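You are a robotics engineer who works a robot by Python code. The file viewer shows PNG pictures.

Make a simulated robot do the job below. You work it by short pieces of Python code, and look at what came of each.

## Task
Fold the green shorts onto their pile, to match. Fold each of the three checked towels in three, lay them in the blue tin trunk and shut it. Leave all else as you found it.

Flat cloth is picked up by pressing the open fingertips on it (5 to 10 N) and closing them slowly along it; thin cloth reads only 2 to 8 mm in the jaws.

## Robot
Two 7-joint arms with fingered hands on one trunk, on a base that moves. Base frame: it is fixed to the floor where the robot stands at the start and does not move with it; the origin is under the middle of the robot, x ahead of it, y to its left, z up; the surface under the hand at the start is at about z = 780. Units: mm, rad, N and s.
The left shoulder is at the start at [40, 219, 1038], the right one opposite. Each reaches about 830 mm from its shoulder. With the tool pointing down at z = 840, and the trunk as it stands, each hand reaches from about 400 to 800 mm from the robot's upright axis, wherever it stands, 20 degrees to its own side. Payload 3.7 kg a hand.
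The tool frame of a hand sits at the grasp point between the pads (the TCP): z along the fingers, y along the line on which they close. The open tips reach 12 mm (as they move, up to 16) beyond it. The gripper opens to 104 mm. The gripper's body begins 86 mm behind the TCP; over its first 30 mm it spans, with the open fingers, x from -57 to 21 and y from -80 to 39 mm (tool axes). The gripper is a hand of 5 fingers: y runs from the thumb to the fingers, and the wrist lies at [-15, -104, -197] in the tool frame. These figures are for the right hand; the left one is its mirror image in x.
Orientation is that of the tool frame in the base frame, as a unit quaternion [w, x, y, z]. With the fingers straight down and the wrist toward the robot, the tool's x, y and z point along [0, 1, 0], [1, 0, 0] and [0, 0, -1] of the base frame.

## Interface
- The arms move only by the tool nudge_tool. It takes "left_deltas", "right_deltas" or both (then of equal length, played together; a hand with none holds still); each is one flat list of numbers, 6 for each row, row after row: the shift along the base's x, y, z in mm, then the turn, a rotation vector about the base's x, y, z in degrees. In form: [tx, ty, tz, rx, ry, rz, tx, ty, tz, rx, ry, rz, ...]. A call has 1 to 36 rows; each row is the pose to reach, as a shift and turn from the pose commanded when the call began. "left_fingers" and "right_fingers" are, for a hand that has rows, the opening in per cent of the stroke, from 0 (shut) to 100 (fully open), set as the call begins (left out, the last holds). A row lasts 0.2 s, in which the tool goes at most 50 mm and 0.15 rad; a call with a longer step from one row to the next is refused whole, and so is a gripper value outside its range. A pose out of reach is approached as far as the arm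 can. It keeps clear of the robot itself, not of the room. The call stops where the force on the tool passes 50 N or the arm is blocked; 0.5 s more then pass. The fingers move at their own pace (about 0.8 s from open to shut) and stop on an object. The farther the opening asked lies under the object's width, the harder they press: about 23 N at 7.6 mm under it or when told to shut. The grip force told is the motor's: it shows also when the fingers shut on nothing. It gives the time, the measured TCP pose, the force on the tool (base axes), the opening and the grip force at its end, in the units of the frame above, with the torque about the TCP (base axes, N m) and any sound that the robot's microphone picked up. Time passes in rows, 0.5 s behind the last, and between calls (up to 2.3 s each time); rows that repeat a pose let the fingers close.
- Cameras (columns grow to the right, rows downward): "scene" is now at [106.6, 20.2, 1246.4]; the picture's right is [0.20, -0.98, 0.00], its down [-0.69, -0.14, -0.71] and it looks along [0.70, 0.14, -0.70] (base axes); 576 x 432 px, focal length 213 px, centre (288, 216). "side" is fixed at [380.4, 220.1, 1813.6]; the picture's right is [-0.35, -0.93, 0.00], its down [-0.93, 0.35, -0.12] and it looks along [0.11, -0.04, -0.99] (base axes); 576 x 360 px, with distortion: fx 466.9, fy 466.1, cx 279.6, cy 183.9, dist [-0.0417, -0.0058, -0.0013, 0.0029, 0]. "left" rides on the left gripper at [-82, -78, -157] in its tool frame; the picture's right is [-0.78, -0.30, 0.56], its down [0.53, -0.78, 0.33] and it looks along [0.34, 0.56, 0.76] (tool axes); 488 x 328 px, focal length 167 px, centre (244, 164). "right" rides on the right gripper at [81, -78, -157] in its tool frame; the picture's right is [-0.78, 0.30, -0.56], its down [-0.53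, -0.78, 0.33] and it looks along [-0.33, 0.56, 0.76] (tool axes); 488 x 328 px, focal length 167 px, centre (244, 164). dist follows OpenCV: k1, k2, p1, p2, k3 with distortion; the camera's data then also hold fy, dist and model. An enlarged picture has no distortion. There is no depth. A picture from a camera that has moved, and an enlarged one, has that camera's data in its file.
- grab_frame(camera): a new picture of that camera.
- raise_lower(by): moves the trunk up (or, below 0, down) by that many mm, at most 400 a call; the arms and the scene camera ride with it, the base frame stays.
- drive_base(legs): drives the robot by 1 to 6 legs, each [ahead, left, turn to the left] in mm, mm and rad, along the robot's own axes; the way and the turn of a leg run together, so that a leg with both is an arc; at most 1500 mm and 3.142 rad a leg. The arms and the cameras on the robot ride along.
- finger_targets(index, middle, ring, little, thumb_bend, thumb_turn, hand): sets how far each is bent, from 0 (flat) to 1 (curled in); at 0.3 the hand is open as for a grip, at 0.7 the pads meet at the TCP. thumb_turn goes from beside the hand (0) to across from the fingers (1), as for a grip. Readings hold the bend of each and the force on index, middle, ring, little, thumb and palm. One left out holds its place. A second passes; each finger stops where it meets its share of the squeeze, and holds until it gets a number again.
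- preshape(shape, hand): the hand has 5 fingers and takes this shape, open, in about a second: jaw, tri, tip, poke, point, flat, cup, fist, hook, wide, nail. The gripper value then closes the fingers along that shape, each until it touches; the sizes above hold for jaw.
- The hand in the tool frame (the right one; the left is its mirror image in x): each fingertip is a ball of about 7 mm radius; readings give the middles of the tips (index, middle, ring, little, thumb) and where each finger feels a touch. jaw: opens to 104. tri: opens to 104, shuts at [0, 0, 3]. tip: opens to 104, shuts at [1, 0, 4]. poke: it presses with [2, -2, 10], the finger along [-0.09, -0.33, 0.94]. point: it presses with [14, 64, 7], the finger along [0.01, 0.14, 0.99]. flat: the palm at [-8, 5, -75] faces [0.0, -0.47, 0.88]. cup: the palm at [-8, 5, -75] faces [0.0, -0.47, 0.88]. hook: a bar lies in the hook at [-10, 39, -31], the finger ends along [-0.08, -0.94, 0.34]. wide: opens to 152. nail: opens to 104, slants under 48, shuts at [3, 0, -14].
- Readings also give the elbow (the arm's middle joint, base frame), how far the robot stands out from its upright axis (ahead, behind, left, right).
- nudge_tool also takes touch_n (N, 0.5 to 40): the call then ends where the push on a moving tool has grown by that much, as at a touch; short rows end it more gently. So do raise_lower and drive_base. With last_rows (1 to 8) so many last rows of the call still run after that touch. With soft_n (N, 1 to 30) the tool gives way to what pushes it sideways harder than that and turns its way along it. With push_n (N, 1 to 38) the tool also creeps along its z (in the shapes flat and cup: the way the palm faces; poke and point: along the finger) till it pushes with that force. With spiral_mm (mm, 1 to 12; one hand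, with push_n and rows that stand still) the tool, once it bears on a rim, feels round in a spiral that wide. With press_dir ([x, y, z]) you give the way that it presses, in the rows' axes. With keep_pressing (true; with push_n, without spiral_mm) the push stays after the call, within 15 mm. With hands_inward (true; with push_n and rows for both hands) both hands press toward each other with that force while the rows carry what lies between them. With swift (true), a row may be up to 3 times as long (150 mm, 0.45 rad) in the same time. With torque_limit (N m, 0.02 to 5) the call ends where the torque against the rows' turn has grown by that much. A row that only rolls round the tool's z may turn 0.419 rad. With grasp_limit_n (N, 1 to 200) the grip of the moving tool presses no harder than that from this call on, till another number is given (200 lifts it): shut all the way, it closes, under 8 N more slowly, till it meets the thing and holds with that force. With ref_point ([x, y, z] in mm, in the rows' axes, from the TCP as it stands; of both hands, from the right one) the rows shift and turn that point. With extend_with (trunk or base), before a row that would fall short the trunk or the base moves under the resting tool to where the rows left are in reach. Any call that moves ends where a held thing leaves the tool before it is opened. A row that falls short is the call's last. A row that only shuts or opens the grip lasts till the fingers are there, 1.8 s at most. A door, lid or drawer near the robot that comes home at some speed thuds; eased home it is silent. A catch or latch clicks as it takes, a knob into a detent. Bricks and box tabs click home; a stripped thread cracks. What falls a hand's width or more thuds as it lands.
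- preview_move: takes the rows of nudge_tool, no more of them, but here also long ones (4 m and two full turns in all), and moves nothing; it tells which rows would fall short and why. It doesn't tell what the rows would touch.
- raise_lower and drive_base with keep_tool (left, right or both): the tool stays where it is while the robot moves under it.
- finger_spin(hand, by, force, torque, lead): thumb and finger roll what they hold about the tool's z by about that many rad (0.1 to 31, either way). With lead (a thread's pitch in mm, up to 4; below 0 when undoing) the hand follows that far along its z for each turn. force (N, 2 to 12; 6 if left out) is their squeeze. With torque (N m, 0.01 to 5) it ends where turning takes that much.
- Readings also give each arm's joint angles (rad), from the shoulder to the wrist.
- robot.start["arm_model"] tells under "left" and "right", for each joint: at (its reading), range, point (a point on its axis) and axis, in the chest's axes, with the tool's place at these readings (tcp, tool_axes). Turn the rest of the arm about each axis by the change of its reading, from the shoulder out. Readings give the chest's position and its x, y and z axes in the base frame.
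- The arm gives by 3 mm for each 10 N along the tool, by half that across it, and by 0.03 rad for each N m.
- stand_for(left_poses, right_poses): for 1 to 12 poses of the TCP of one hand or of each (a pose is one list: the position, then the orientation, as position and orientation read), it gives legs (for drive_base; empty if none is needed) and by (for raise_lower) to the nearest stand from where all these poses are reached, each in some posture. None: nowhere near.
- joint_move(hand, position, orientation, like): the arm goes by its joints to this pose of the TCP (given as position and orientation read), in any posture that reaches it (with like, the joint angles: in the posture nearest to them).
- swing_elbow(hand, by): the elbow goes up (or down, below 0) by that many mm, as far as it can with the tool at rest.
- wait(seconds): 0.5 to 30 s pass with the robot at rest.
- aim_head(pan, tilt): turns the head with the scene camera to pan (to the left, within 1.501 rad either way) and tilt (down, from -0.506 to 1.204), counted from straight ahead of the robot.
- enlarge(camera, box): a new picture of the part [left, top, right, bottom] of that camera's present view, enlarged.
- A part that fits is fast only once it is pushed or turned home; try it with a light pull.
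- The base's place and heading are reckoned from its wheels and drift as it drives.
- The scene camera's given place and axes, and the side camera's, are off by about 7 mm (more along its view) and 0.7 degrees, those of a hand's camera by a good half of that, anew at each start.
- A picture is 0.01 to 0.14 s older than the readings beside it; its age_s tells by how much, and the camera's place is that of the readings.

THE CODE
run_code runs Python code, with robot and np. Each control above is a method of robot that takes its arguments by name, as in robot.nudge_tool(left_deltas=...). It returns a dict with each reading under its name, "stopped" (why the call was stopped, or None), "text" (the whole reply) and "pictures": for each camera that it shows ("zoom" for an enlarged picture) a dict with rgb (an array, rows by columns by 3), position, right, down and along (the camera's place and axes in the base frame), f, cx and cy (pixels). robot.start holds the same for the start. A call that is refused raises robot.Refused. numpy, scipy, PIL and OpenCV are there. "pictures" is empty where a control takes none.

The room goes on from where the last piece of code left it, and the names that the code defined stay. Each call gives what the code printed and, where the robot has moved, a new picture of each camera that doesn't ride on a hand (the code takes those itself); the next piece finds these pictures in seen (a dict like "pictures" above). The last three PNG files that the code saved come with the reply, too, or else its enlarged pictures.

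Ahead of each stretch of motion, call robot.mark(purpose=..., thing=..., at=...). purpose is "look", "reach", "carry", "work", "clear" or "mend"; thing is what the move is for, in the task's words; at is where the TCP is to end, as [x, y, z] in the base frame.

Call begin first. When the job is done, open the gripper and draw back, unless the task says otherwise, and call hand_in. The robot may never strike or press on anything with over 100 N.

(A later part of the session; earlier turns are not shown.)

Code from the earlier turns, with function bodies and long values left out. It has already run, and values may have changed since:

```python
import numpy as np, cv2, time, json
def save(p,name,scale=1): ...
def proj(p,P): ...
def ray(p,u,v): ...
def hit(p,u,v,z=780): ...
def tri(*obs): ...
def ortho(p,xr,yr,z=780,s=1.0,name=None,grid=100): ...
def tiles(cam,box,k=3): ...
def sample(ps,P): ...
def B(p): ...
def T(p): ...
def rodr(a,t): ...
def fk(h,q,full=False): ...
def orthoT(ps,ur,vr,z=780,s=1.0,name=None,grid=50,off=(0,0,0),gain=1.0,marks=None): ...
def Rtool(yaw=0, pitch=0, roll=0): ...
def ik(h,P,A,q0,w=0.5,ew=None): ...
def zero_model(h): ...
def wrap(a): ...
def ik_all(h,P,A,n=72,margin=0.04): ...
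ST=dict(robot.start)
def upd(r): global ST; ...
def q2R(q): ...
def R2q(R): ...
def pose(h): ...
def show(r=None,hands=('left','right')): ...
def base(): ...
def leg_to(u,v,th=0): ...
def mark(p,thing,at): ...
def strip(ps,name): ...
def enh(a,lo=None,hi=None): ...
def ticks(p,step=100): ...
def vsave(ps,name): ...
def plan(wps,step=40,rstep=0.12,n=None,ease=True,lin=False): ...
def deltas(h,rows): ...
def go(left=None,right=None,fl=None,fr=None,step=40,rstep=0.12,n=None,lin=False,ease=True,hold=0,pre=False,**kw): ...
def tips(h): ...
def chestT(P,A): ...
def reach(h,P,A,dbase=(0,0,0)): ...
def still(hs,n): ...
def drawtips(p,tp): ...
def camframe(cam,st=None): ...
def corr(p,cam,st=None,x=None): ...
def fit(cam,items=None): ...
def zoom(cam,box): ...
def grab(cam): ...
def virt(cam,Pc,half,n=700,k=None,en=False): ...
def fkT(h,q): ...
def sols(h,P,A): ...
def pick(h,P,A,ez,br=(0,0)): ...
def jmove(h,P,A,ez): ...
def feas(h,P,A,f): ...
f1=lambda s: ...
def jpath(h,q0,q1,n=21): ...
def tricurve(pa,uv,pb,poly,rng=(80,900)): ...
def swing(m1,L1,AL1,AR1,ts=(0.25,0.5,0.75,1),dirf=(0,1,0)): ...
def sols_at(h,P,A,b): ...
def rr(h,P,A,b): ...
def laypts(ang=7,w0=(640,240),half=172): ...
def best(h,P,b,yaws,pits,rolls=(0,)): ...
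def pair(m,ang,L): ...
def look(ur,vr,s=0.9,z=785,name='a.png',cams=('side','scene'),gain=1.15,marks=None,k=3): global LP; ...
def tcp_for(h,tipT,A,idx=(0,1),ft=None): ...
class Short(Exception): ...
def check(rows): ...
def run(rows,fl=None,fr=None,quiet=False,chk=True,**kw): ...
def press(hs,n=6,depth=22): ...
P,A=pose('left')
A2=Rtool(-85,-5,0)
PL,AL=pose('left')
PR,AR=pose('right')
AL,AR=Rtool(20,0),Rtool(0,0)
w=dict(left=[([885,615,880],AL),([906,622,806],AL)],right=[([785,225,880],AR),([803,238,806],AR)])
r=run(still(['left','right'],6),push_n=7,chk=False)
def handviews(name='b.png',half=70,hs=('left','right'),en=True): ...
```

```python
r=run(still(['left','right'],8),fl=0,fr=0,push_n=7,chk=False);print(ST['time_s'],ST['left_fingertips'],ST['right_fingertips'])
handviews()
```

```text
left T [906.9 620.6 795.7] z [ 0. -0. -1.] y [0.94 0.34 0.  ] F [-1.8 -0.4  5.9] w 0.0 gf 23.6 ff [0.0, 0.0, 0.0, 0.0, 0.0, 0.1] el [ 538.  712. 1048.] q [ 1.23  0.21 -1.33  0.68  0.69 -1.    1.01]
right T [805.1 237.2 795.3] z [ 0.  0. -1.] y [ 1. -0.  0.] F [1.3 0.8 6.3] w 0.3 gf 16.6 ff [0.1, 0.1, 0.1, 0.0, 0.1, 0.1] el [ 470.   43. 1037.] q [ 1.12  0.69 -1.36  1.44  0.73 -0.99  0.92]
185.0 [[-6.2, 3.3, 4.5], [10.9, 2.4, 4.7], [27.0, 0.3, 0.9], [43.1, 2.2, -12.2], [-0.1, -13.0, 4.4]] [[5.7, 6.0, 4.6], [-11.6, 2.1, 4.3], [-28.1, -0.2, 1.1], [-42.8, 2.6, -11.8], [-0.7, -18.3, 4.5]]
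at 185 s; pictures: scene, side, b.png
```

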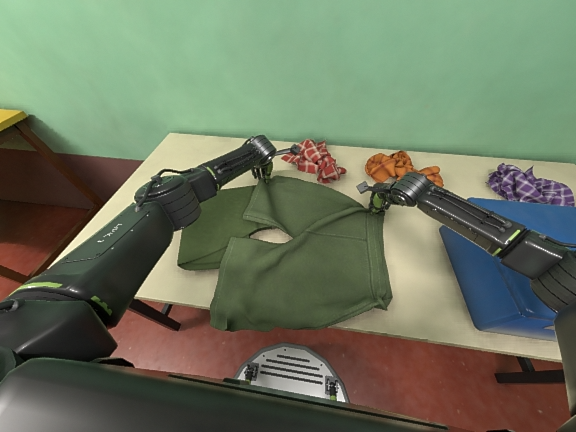

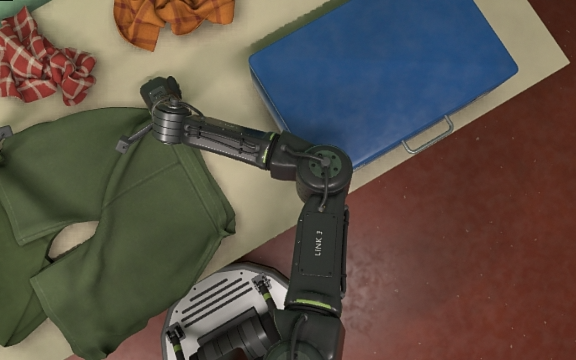

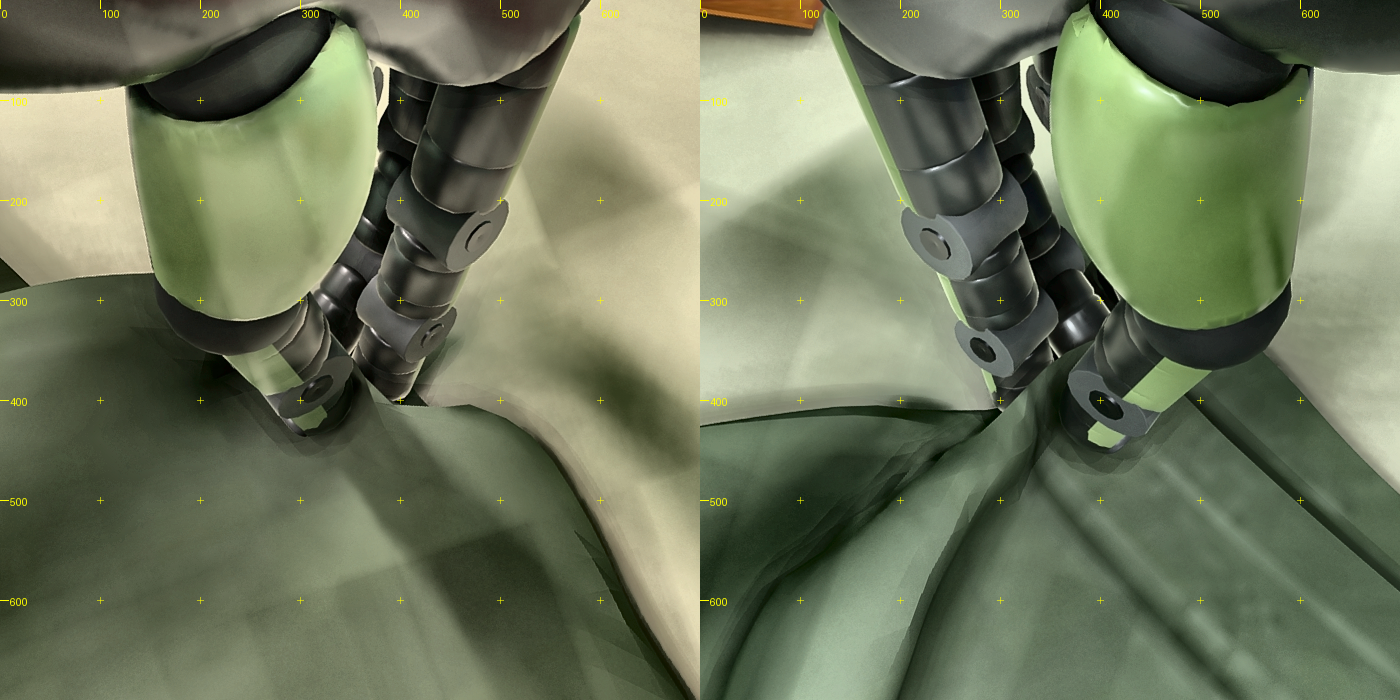

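```python
PL,AL=pose('left');PR,AR=pose('right')
mark('work','green shorts',[420,640,800])
w=dict(left=[(PL+[-8,0,35],AL),([835,622,920],Rtool(12,5)),([738,625,988],Rtool(5,10))],right=[(PR+[-5,0,22],AR),([778,236,860],Rtool(0,5)),([735,235,893],Rtool(0,10))])
r=go(**w,step=28)
vsave([virt('scene',[700,440,850],300),virt('side',[700,440,850],300)],'a.png')
```

```text
left T [740.  627.  982.9] z [ 0.17  0.01 -0.99] y [0.98 0.09 0.17] F [ 0.6 -1.5 -0.9] w 0.0 gf 23.0 ff [0.1, 0.0, 0.0, 0.1, 0.0, 0.0] el [ 468.  886. 1101.] q [ 1.35  0.82 -1.25  2.01  0.73 -1.49  1.2 ]
right T [733.3 235.6 887.4] z [ 0.17 -0.   -0.99] y [ 0.99 -0.    0.17] F [-0.2  0.8 -1.1] w 0.0 gf 23.3 ff [0.0, 0.0, 0.0, 0.1, 0.0, 0.1] el [ 420.  -16. 1066.] q [ 1.14  0.94 -1.31  1.99  0.57 -1.19  1.15]
at 189 s; pictures: scene, side, a.png
```

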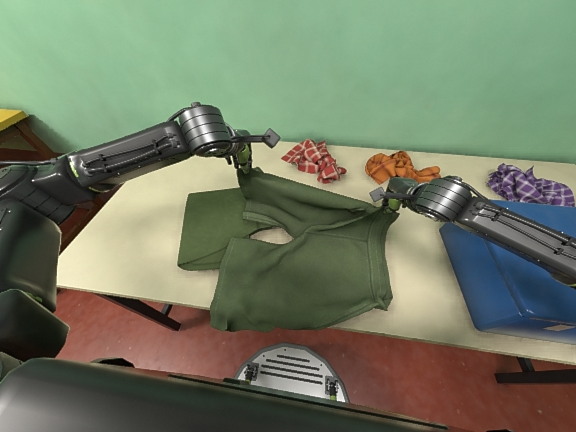

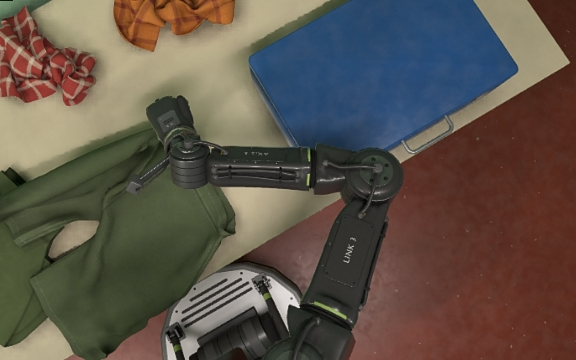

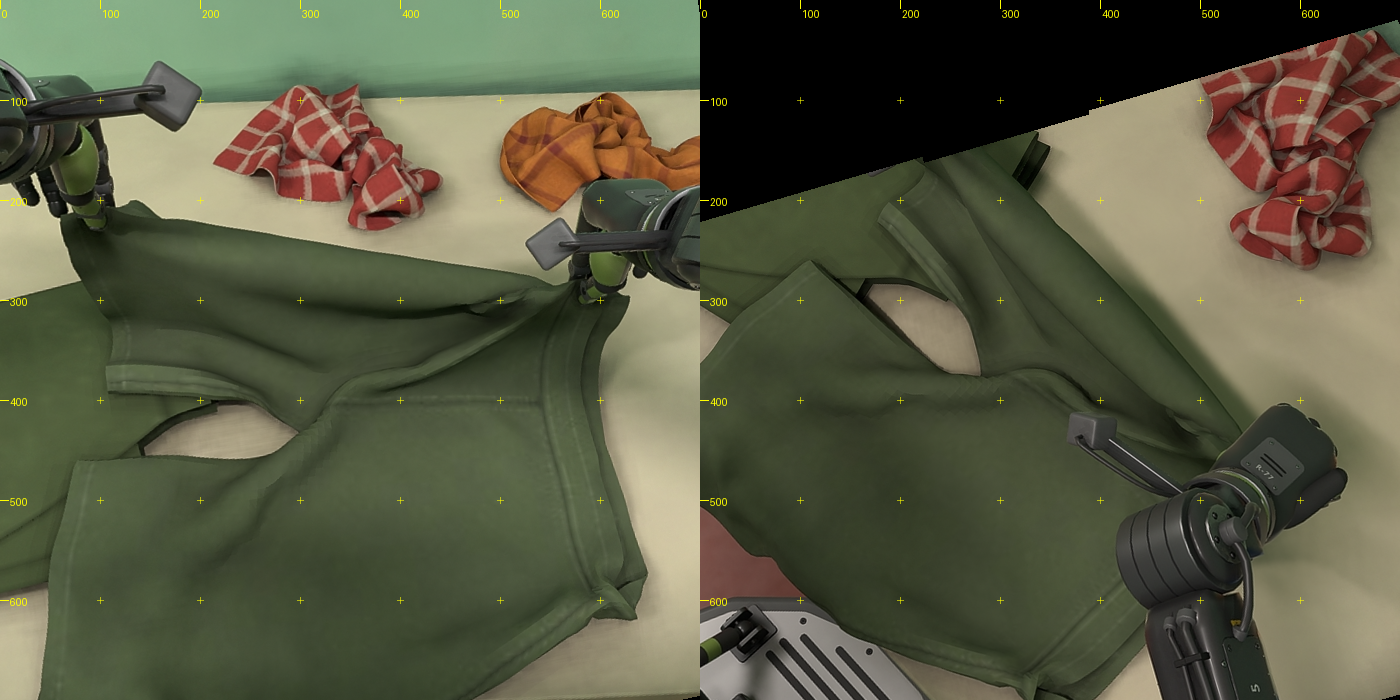

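```python
r=upd(robot.drive_base(legs=[leg_to(55,450,0)]));show(r);print(base())
w=dict(left=[([500,635,945],Rtool(0,10)),([440,640,860],Rtool(0,12))],right=[([552,245,868],Rtool(0,10)),([528,252,830],Rtool(0,12))])
r=go(**w,step=25)
vsave([virt('scene',[540,440,820],300),virt('side',[540,440,820],300)],'a.png')
vsave([virt('left',pose('left')[0]+[30,-60,-30],130),virt('right',pose('right')[0]+[20,50,-20],130)],'b.png')
```

```text
left T [594.5 628.6 982.5] z [ 0.17  0.02 -0.99] y [0.98 0.1  0.17] F [ 0.6 -1.  -0.6] w 0.0 gf 23.4 ff [0.1, 0.1, 0.0, 0.1, 0.1, 0.0] el [ 319.  884. 1102.] q [ 1.35  0.82 -1.25  2.01  0.72 -1.48  1.2 ]
right T [590.9 236.7 887.5] z [ 0.17 -0.   -0.99] y [0.99 0.   0.17] F [ 0.1  1.6 -0.5] w 0.0 gf 22.9 ff [0.0, 0.0, 0.0, 0.0, 0.1, 0.0] el [ 284.  -17. 1065.] q [ 1.14  0.94 -1.31  1.99  0.57 -1.19  1.15]
(array([ 55.5, 446.9]), -0.001, 1145.8)
left T [438.9 637.8 859.7] z [ 0.21  0.   -0.98] y [ 0.98 -0.    0.21] F [-0.1 -0.1 -0.4] w 0.0 gf 23.1 ff [0.0, 0.0, 0.0, 0.0, 0.1, 0.1] el [ 227.  934. 1051.] q [ 0.93  1.09 -1.45  2.5   0.19 -1.42  1.48]
right T [529.3 251.5 829.8] z [ 0.2  -0.   -0.98] y [0.98 0.   0.2 ] F [-0.   0.3 -0.6] w 0.0 gf 22.8 ff [0.1, 0.1, 0.0, 0.0, 0.0, 0.1] el [ 255.  -24. 1036.] q [ 0.93  0.98 -1.36  2.16  0.27 -1.22  1.36]
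at 203 s; pictures: scene, side, a.png, b.png
```

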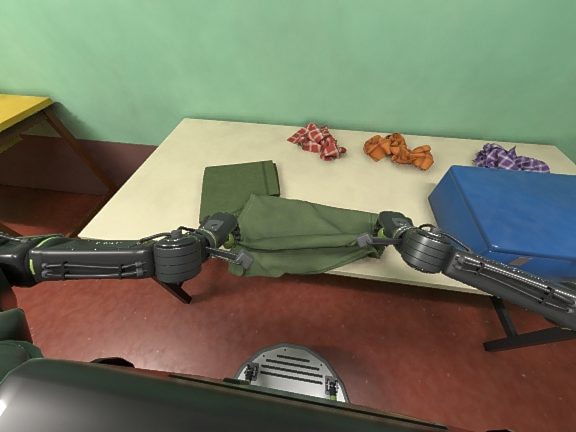

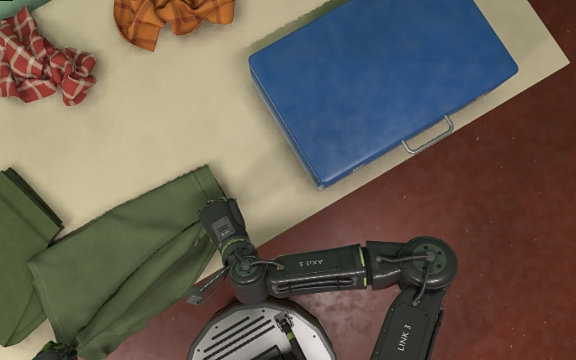

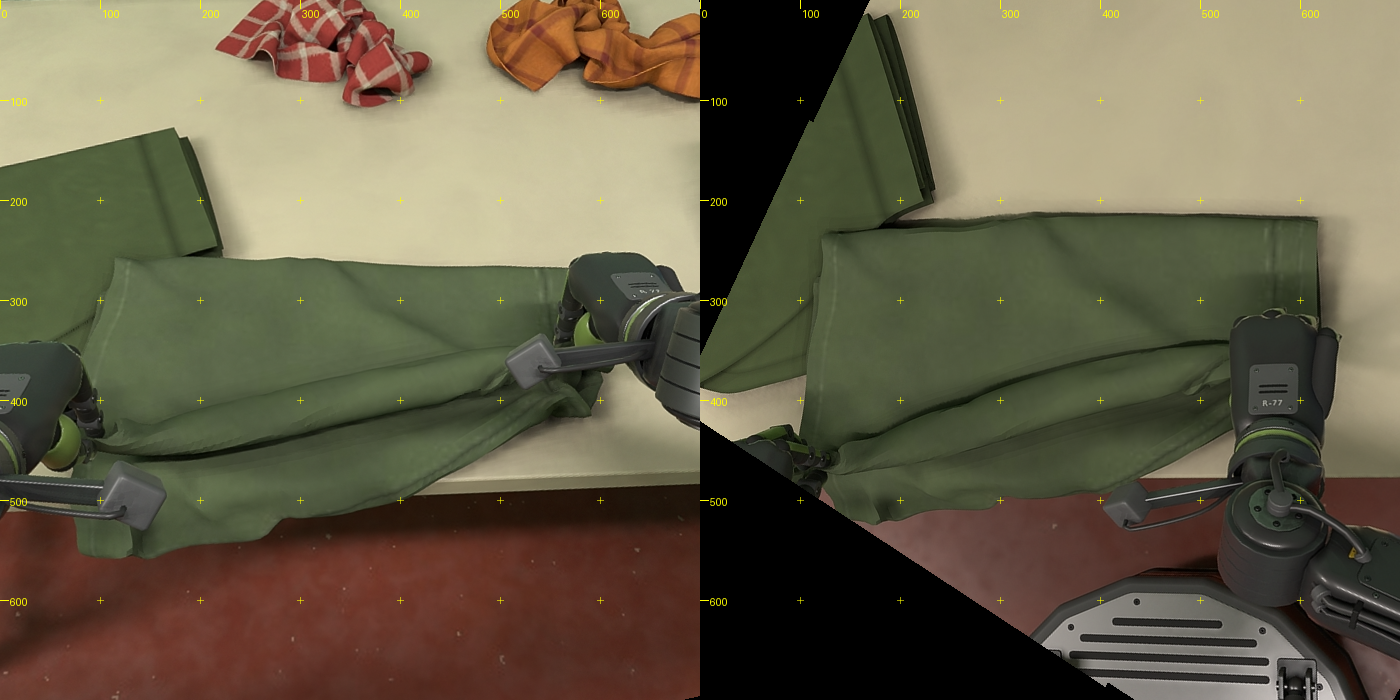

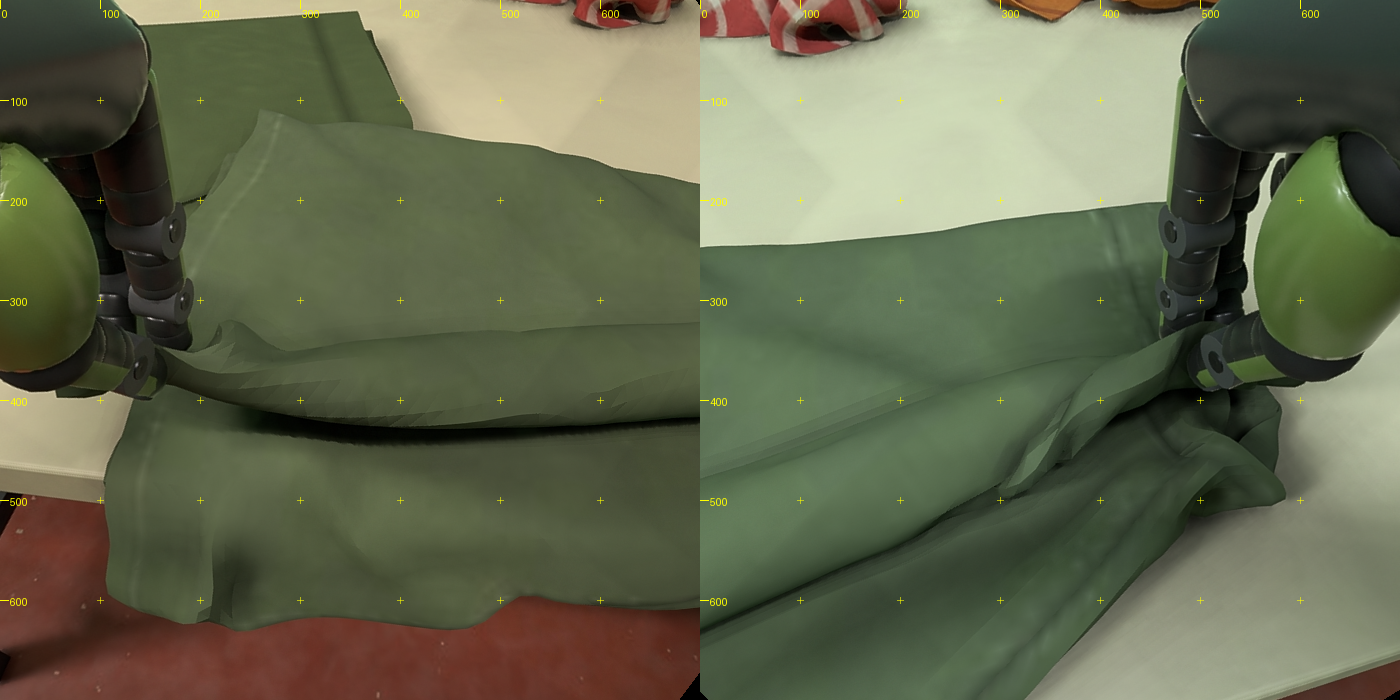

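```python
AL,AR=Rtool(0,-18),Rtool(0,-18)
r=go(left=[([428,642,825],Rtool(0,-4)),([420,645,803],AL)],right=[([520,250,815],Rtool(0,-4)),([512,248,806],AL)],step=15,rstep=0.12)
PL,AL=pose('left');PR,AR=pose('right')
mark('clear','green shorts',[420,560,860])
r=run({'left':[(PL+[-d,0,z],AL) for d,z in ((3,0),(10,1),(22,2),(34,4),(44,14),(48,35))],'right':[(PR+[-d,0,z],AR) for d,z in ((3,0),(10,1),(22,2),(34,4),(44,14),(48,35))]},fl=36,fr=36)
look((340,750),(170,750),s=1.25,z=790)
vsave([virt('scene',[520,440,800],260,en=True),virt('left',[470,480,800],200,en=True)],'b.png')
```

```text
left T [420.9 647.7 803.7] z [-0.31 -0.   -0.95] y [ 0.95  0.   -0.31] F [ 0.1 -0.7 -0.5] w 0.0 gf 22.8 ff [0.0, 0.0, 0.0, 0.1, 0.0, 0.0] el [ 255.  927. 1056.] q [ 1.04  1.02 -1.43  2.21  0.85 -1.37  1.24]
right T [512.  248.8 808.8] z [-0.3   0.01 -0.95] y [ 0.95  0.   -0.3 ] F [-0.8  1.5  1. ] w 0.0 gf 22.9 ff [0.1, 0.0, 0.0, 0.0, 0.0, 0.0] el [ 293.   -0. 1053.] q [ 1.1   0.87 -1.36  1.88  0.95 -1.33  1.04]
left T [372.6 647.4 839.7] z [-0.31 -0.   -0.95] y [ 0.95  0.01 -0.31] F [-0.4  0.3  0.8] w 36.7 gf 0.0 ff [0.0, 0.0, 0.1, 0.1, 0.0, 0.1] el [ 238.  938. 1071.] q [ 1.05  1.1  -1.39  2.42  0.88 -1.47  1.33]
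right T [463.4 248.8 841.7] z [-0.3   0.01 -0.95] y [ 0.95  0.   -0.3 ] F [ 0.6 -0.2  0.2] w 39.9 gf 0.0 ff [0.0, 0.1, 0.1, 0.0, 0.1, 0.0] el [ 275.  -25. 1064.] q [ 1.11  0.97 -1.32  2.11  0.97 -1.43  1.13]
at 208 s; pictures: scene, side, a.png, b.png
```

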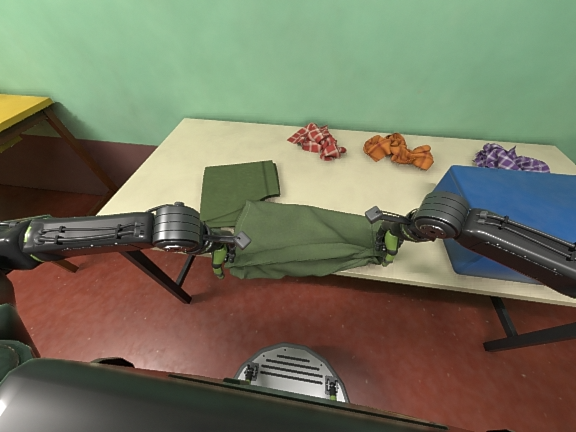

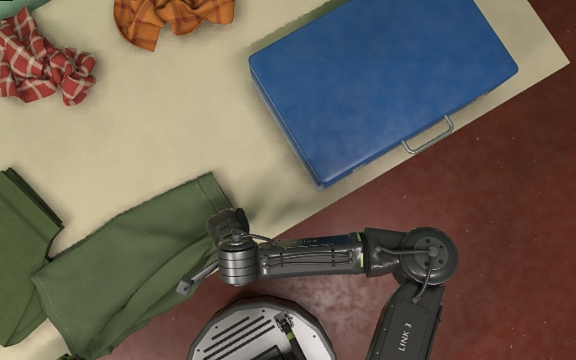

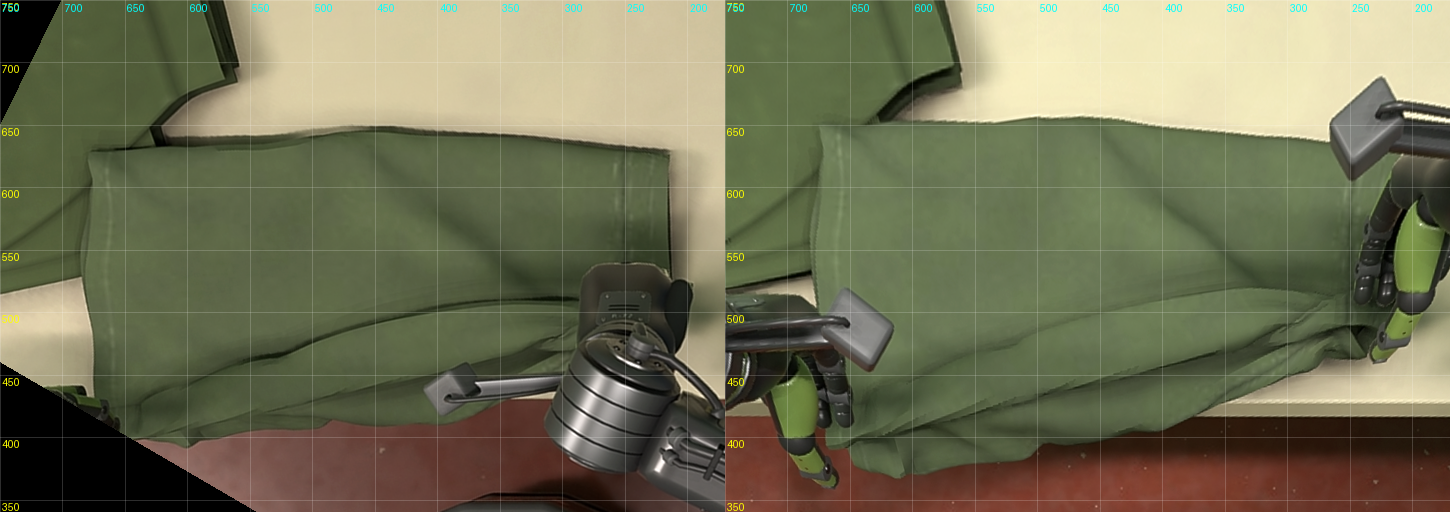

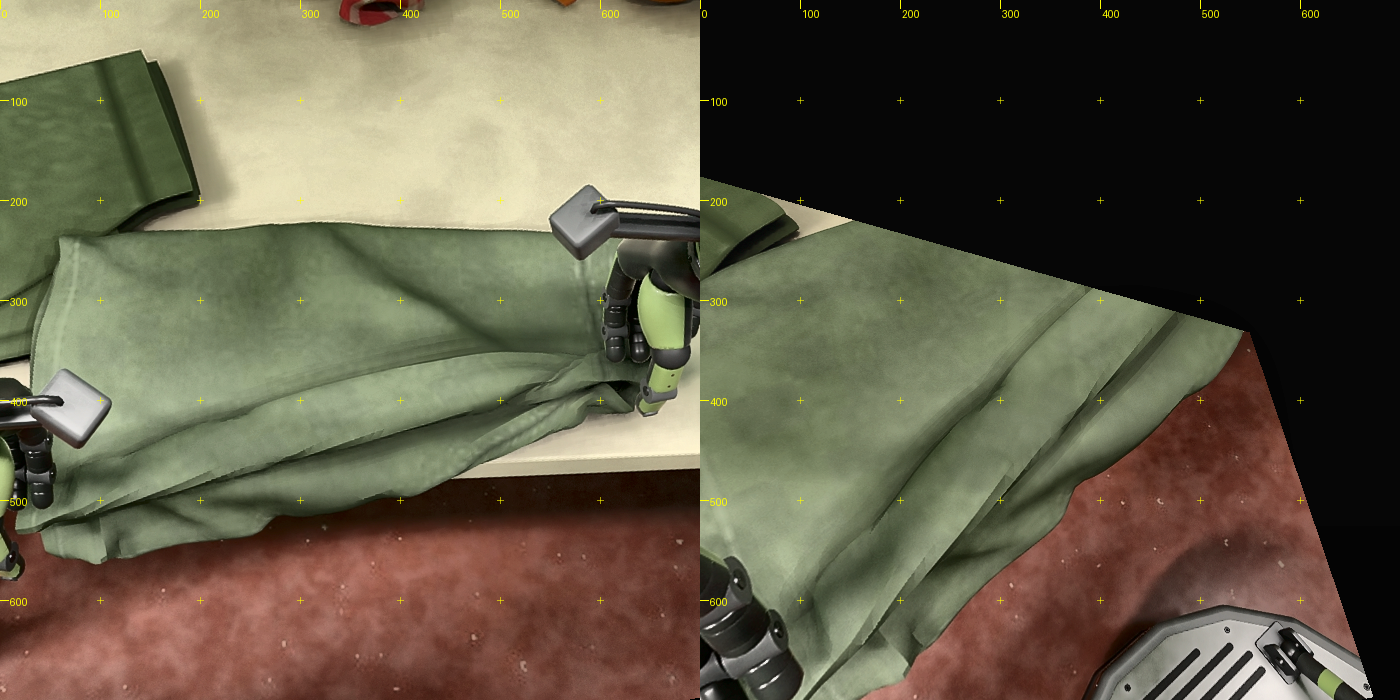

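```python
c=[480,440,800]
W={k:virt(k,c,110,en=True) for k in ('side','scene','left','right')}
vsave([W['side'],W['scene']],'a.png');vsave([W['left'],W['right']],'b.png')
```

```text
at 208 s; pictures: a.png, b.png
```

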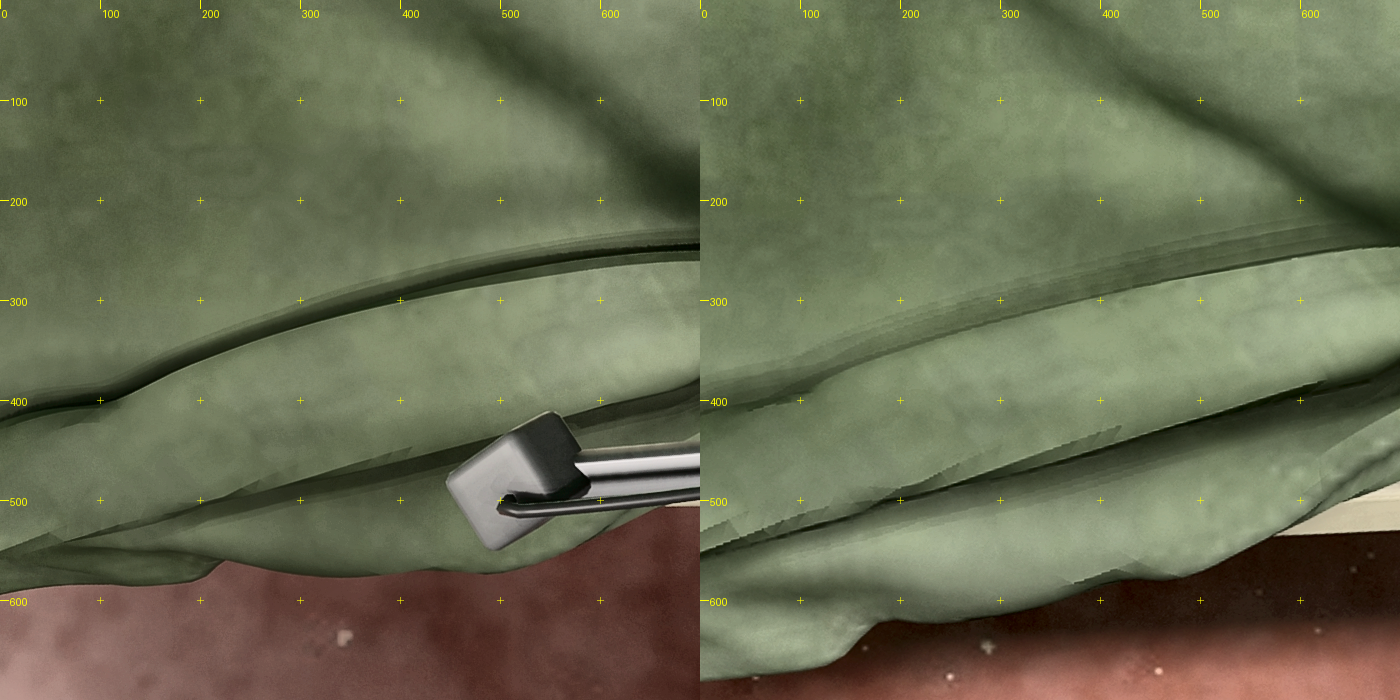

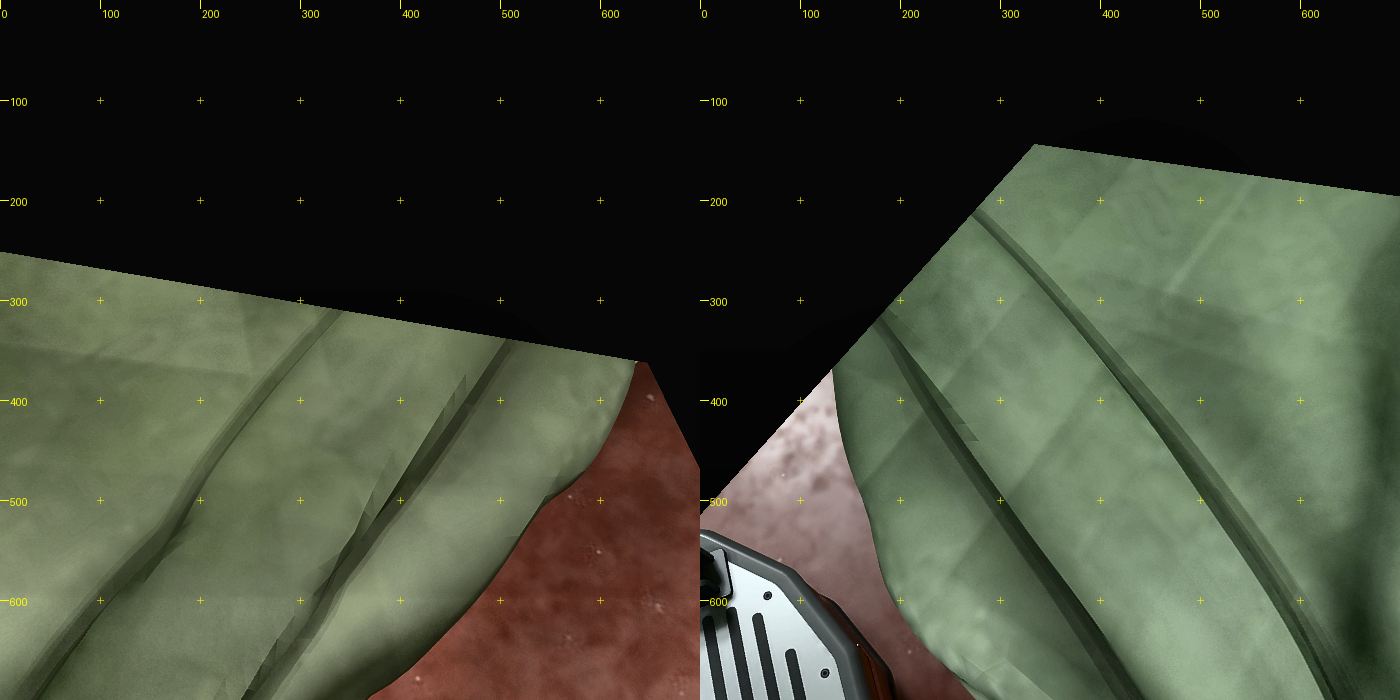

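```python
for o in ([('side',120,400),('scene',112,388),('left',185,525)],[('side',412,448),('scene',420,427),('left',465,377),('right',278,440)],[('scene',420,427),('left',465,377),('right',278,440)]):
    X,e=tri(*[(W[c],u,v) for c,u,v in o]);print(T(X).round(1),e)
for uv in ((300,327),(400,302),(500,280),(600,266)):
    print(tricurve(W['side'],uv,W['scene'],[(112,388),(200,345),(300,315),(400,293),(500,273),(600,257),(700,246)],rng=(900,1200)))
```

```text
[465.6 515.  803.6] [0.5, 2.5, 2.1]
[449.5 420.3 799. ] [0.5, 2.1, 1.4, 0.5]
[449.8 420.2 798.9] [2.0, 1.5, 0.7]
(array([486.7, 452.8, 812.2]), np.float64(0.1))
(array([493.9, 420.9, 810.6]), np.float64(0.8))
(array([500.1, 389.3, 810. ]), np.float64(0.6))
(array([503.7, 357.8, 810.7]), np.float64(0.4))
at 208 s; pictures: none, as the robot has not moved
```

```python
AL,AR=Rtool(-8,-18),Rtool(14,-18)
ftL=[[-6,40.5,4],[11,40.5,4]];ftR=[[6,40.5,4],[-11,40.5,4]]
fl_=[(470,575,850),(482,542,832),(477,540,805)];fr_=[(525,320,850),(530,350,832),(524,352,806)]
w=dict(left=[(tcp_for('left',p,AL,ft=ftL),AL) for p in fl_],right=[(tcp_for('right',p,AR,ft=ftR),AR) for p in fr_])
mark('work','green shorts',w['right'][-1][0])
r=go(**w,fl=65,fr=65,step=25);print(tips('left').round(),tips('right').round())
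vsave([virt('left',tips('left')[0],80,en=True),virt('right',tips('right')[0],80,en=True)],'b.png')
```

```text
left T [441.4 540.9 820. ] z [-0.31  0.05 -0.95] y [ 0.94 -0.13 -0.32] F [-1.3 -1.   0.3] w 67.5 gf 0.0 ff [0.1, 0.1, 0.1, 0.0, 0.0, 0.1] el [ 331.  845. 1038.] q [ 1.13  0.66 -1.44  2.08  0.88 -1.51  1.25]
right T [486.4 345.1 823.1] z [-0.31 -0.08 -0.95] y [ 0.92  0.23 -0.32] F [ 0.7 -0.1  0.4] w 65.2 gf 0.1 ff [0.0, 0.0, 0.0, 0.0, 0.1, 0.0] el [ 337.   54. 1041.] q [ 1.14  0.65 -1.39  1.93  0.95 -1.44  1.01]
[[477. 530. 804.]
 [480. 546. 804.]
 [483. 562. 807.]
 [489. 578. 818.]
 [400. 546. 830.]] [[521. 360. 806.]
 [525. 344. 806.]
 [531. 329. 810.]
 [541. 315. 822.]
 [447. 335. 833.]]
at 210 s; pictures: scene, side, b.png
```

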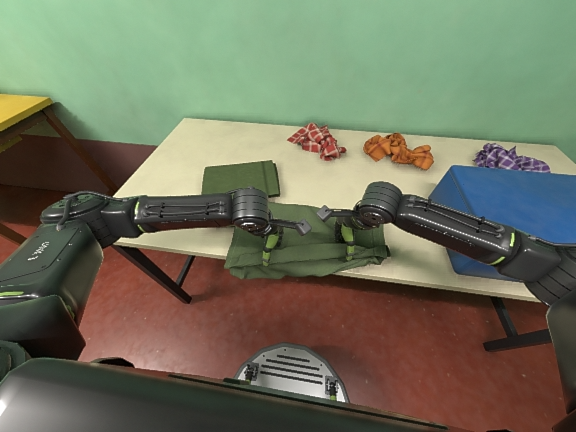

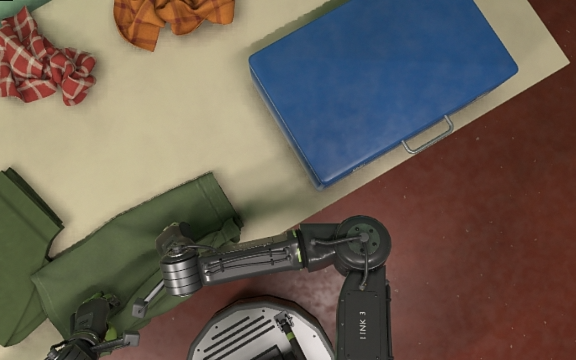

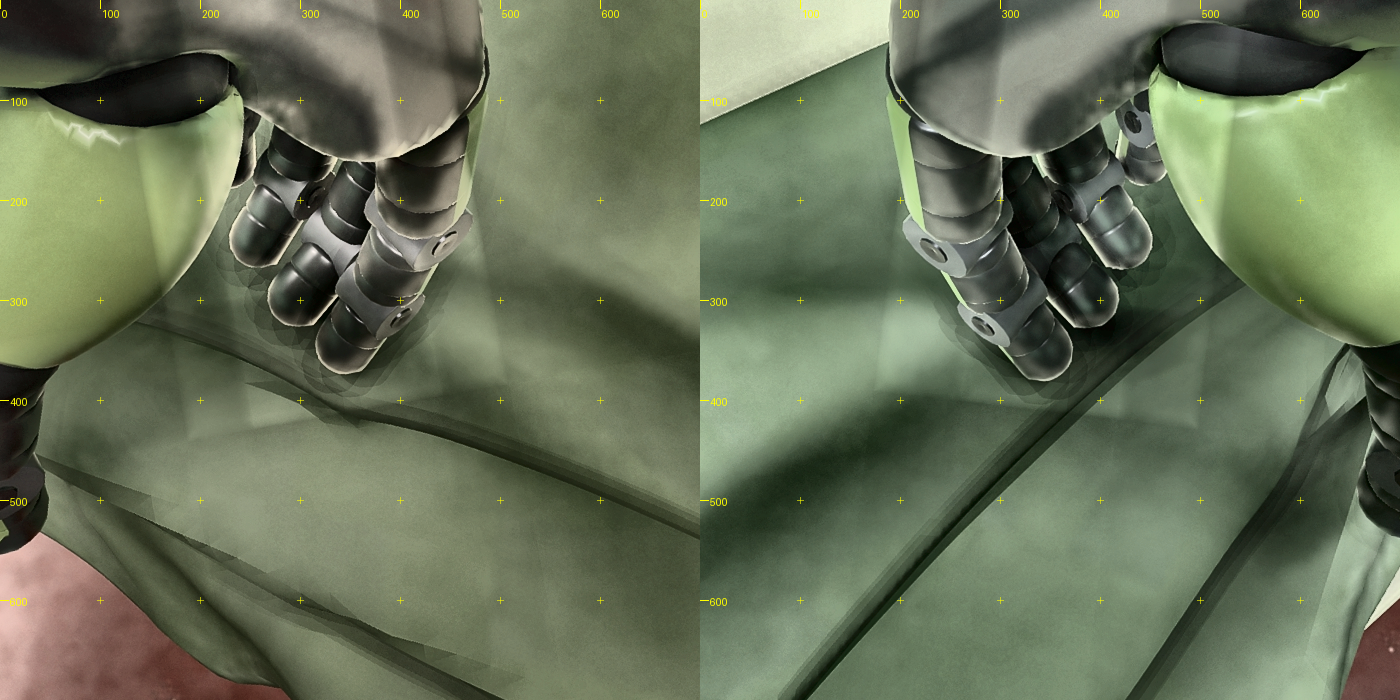

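```python
PL,AL=pose('left');PR,AR=pose('right')
dl=np.array([-0.97,-0.2,0]);dr=np.array([-0.98,-0.14,0]);Z=np.array([0,0,1.])
arc=[(8,-4),(24,-4),(40,4),(56,13)]
r=go(left=[(PL+dl*s+Z*z,AL) for s,z in arc],right=[(PR+dr*s+Z*z,AR) for s,z in arc],step=10)
vsave([virt('left',tips('left')[0]+[0,-30,0],100,en=True),virt('right',tips('right')[0]+[0,30,0],100,en=True)],'b.png')
```

```text
left T [384.8 530.9 834. ] z [-0.31  0.05 -0.95] y [ 0.94 -0.13 -0.31] F [ 0.5 -0.2 -0.6] w 67.5 gf 0.1 ff [0.0, 0.0, 0.0, 0.0, 0.0, 0.0] el [ 332.  843. 1032.] q [ 1.11  0.65 -1.46  2.27  0.86 -1.62  1.41]
right T [433.  337.5 836. ] z [-0.3  -0.08 -0.95] y [ 0.92  0.23 -0.31] F [ 1.1 -0.8 -0.4] w 65.2 gf 0.1 ff [0.0, 0.0, 0.0, 0.0, 0.0, 0.0] el [ 322.   31. 1045.] q [ 1.13  0.73 -1.4   2.15  0.93 -1.5   1.13]
at 213 s; pictures: scene, side, b.png
```

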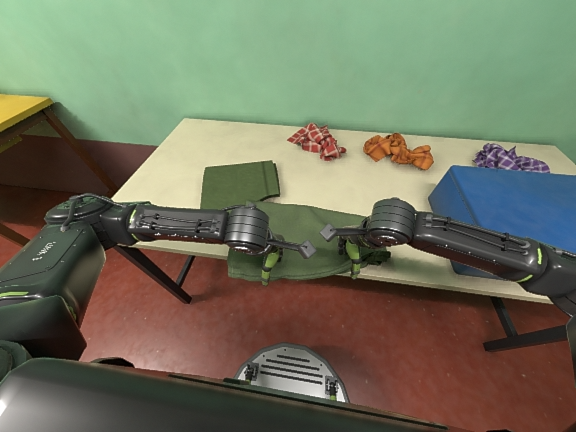

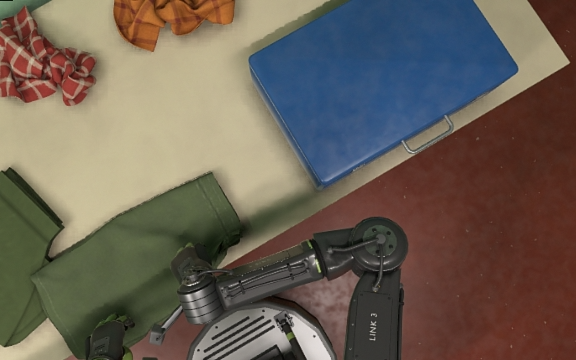

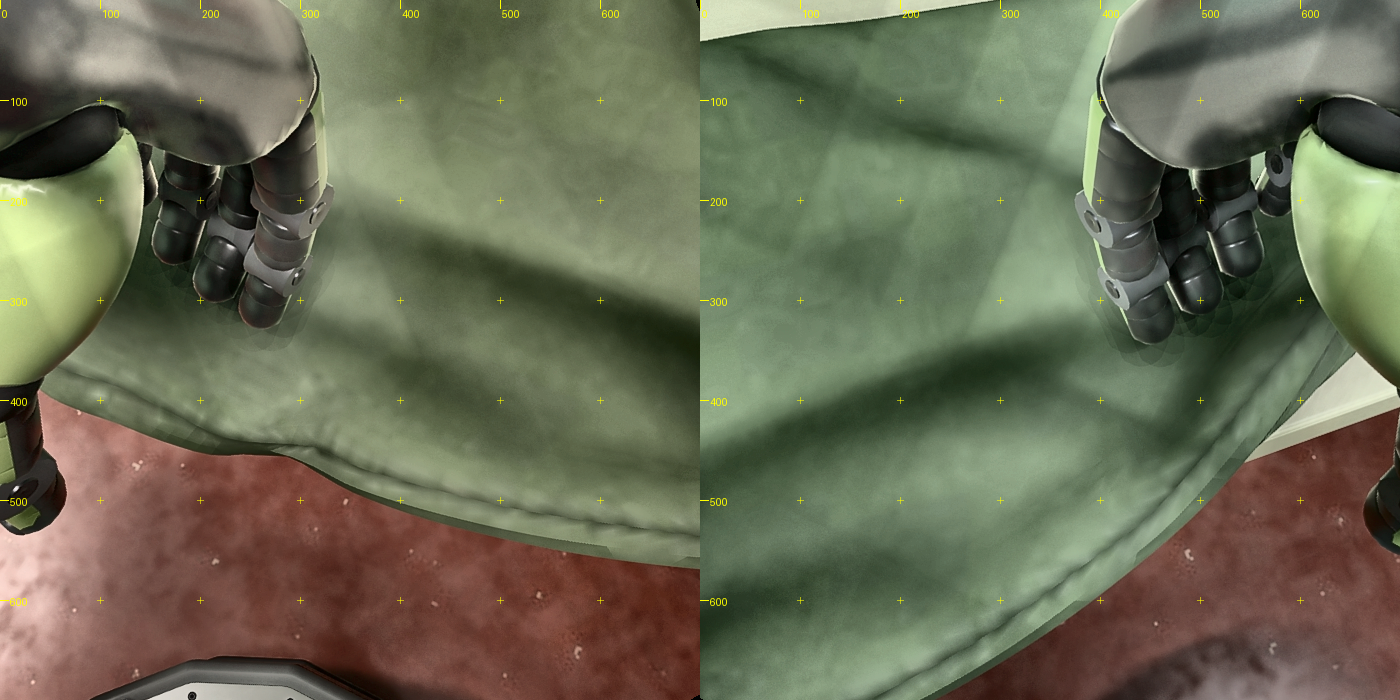

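```python
PL,AL0=pose('left');PR,AR0=pose('right');AL,AR=Rtool(-88,0),Rtool(85,0)
w=dict(left=[(PL+[30,25,45],Rtool(-20,-12)),([570,500,885],Rtool(-70,-3)),([626,476,840],AL)],right=[(PR+[0,0,40],Rtool(25,-12)),([435,380,885],Rtool(60,-5)),([440,400,880],Rtool(75,0))])
mark('reach','green shorts',[626,476,798])
r=go(**w,fl=50,fr=50,step=30,rstep=0.14)
look((340,750),(170,750),s=1.25,z=792,cams=('side','scene'))
vsave([virt('left',[630,476,795],90,en=True),virt('right',[430,476,795],90,en=True)],'b.png')
```

```text
left T [627.8 474.7 840.8] z [ 0.  0. -1.] y [ 0.04 -1.    0.  ] F [-0.7  0.6  0.8] w 51.5 gf 0.0 ff [0.0, 0.0, 0.0, 0.1, 0.0, 0.0] el [ 389.  738. 1050.] q [ 1.24  0.29 -1.26  0.97  1.72 -1.18 -1.01]
right T [439.7 399.1 879.7] z [ 0.  0. -1.] y [0.26 0.97 0.  ] F [ 0.3  0.6 -0.7] w 52.0 gf 0.2 ff [0.0, 0.0, 0.0, 0.0, 0.0, 0.0] el [ 320.   19. 1059.] q [ 1.18  0.78 -1.36  2.09  1.32 -1.   -0.04]
at 216 s; pictures: scene, side, a.png, b.png
```

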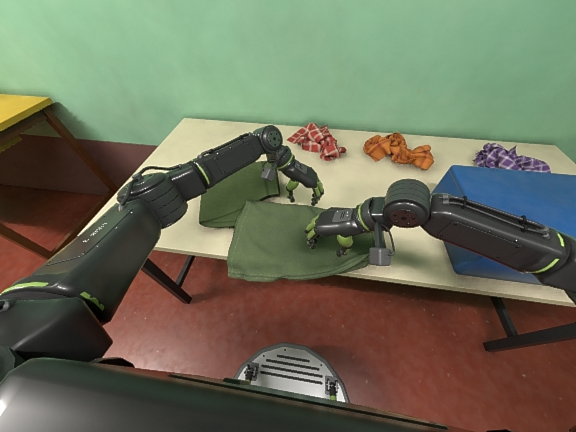

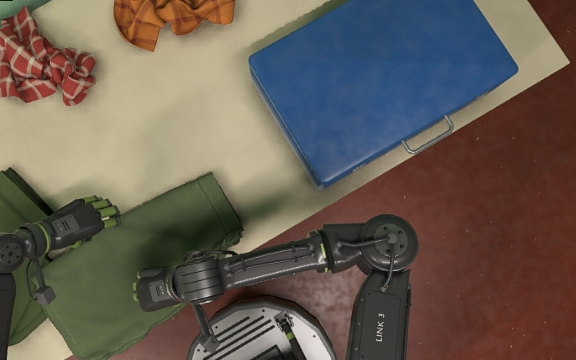

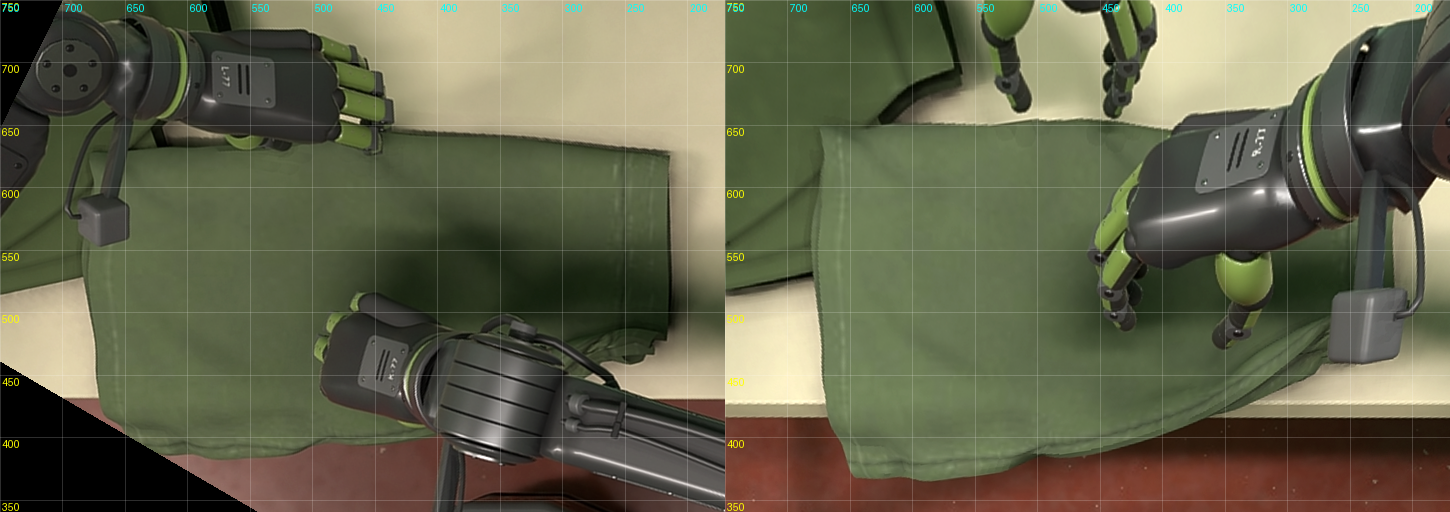

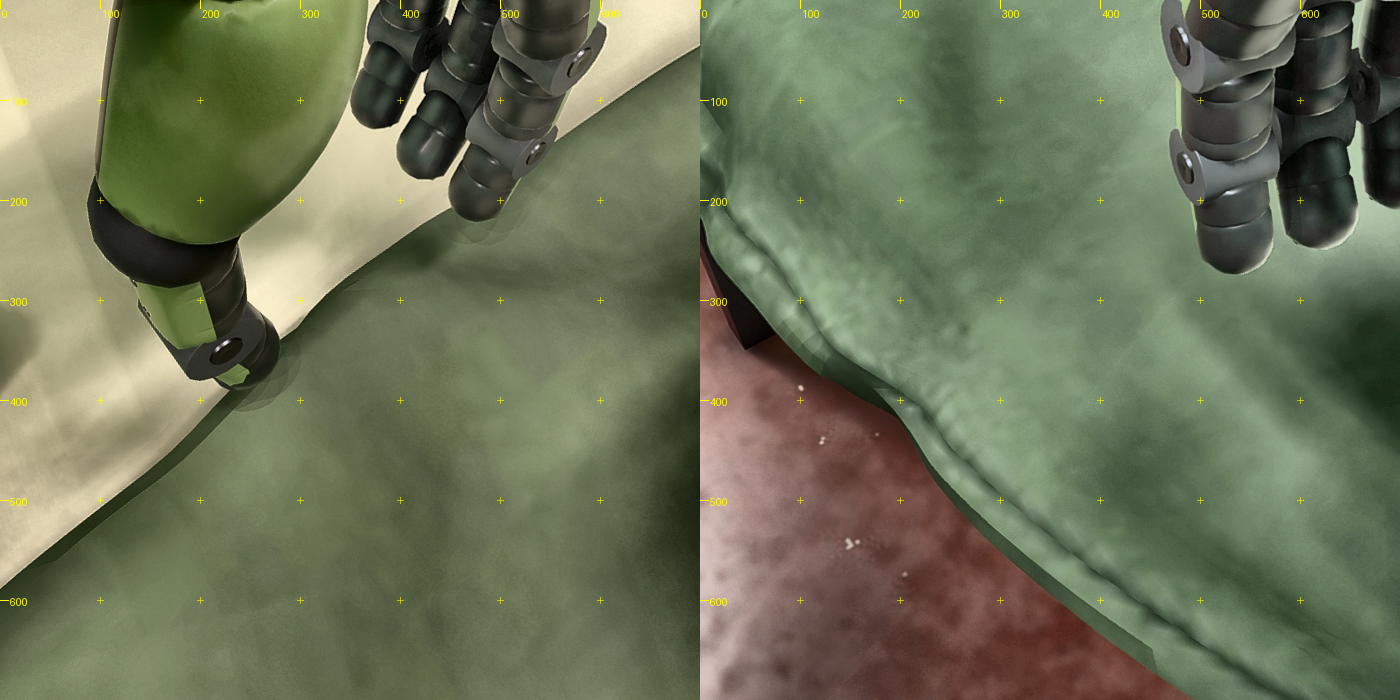

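```python
r=go(left=[([622,478,812],Rtool(-90,0))],step=20,quiet=True)
r=run(still(['left'],6),push_n=8,chk=False);print(tips('left').round())
r=run(still(['left'],9),fl=0,push_n=8,chk=False);print(ST['left_fingertips'])
vsave([virt('left',pose('left')[0],70,en=True),virt('scene',[560,476,795],170,en=True)],'b.png')
```

```text
left T [621.6 478.2 794. ] z [-0. -0. -1.] y [ 0. -1.  0.] F [-1.4  0.2  4.5] w 51.0 gf 0.0 ff [0.1, 0.1, 0.1, 0.1, 0.0, 0.0] el [ 380.  727. 1028.] q [ 1.16  0.26 -1.25  0.89  1.72 -1.15 -1.13]
[[616. 445. 790.]
 [633. 445. 791.]
 [648. 444. 794.]
 [664. 443. 806.]
 [621. 512. 791.]]
left T [622.3 477.7 794.4] z [-0. -0. -1.] y [ 0. -1.  0.] F [-0.3  0.7  8.5] w 0.1 gf 23.0 ff [0.0, 0.1, 0.0, 0.0, 0.1, 0.0] el [ 383.  726. 1027.] q [ 1.16  0.26 -1.25  0.89  1.72 -1.15 -1.14]
[[-7.0, 10.7, 2.9], [13.1, 2.6, 4.4], [26.6, 1.3, -0.2], [43.6, 2.2, -11.5], [-1.4, -4.1, 2.2]]
at 222 s; pictures: scene, side, b.png
```

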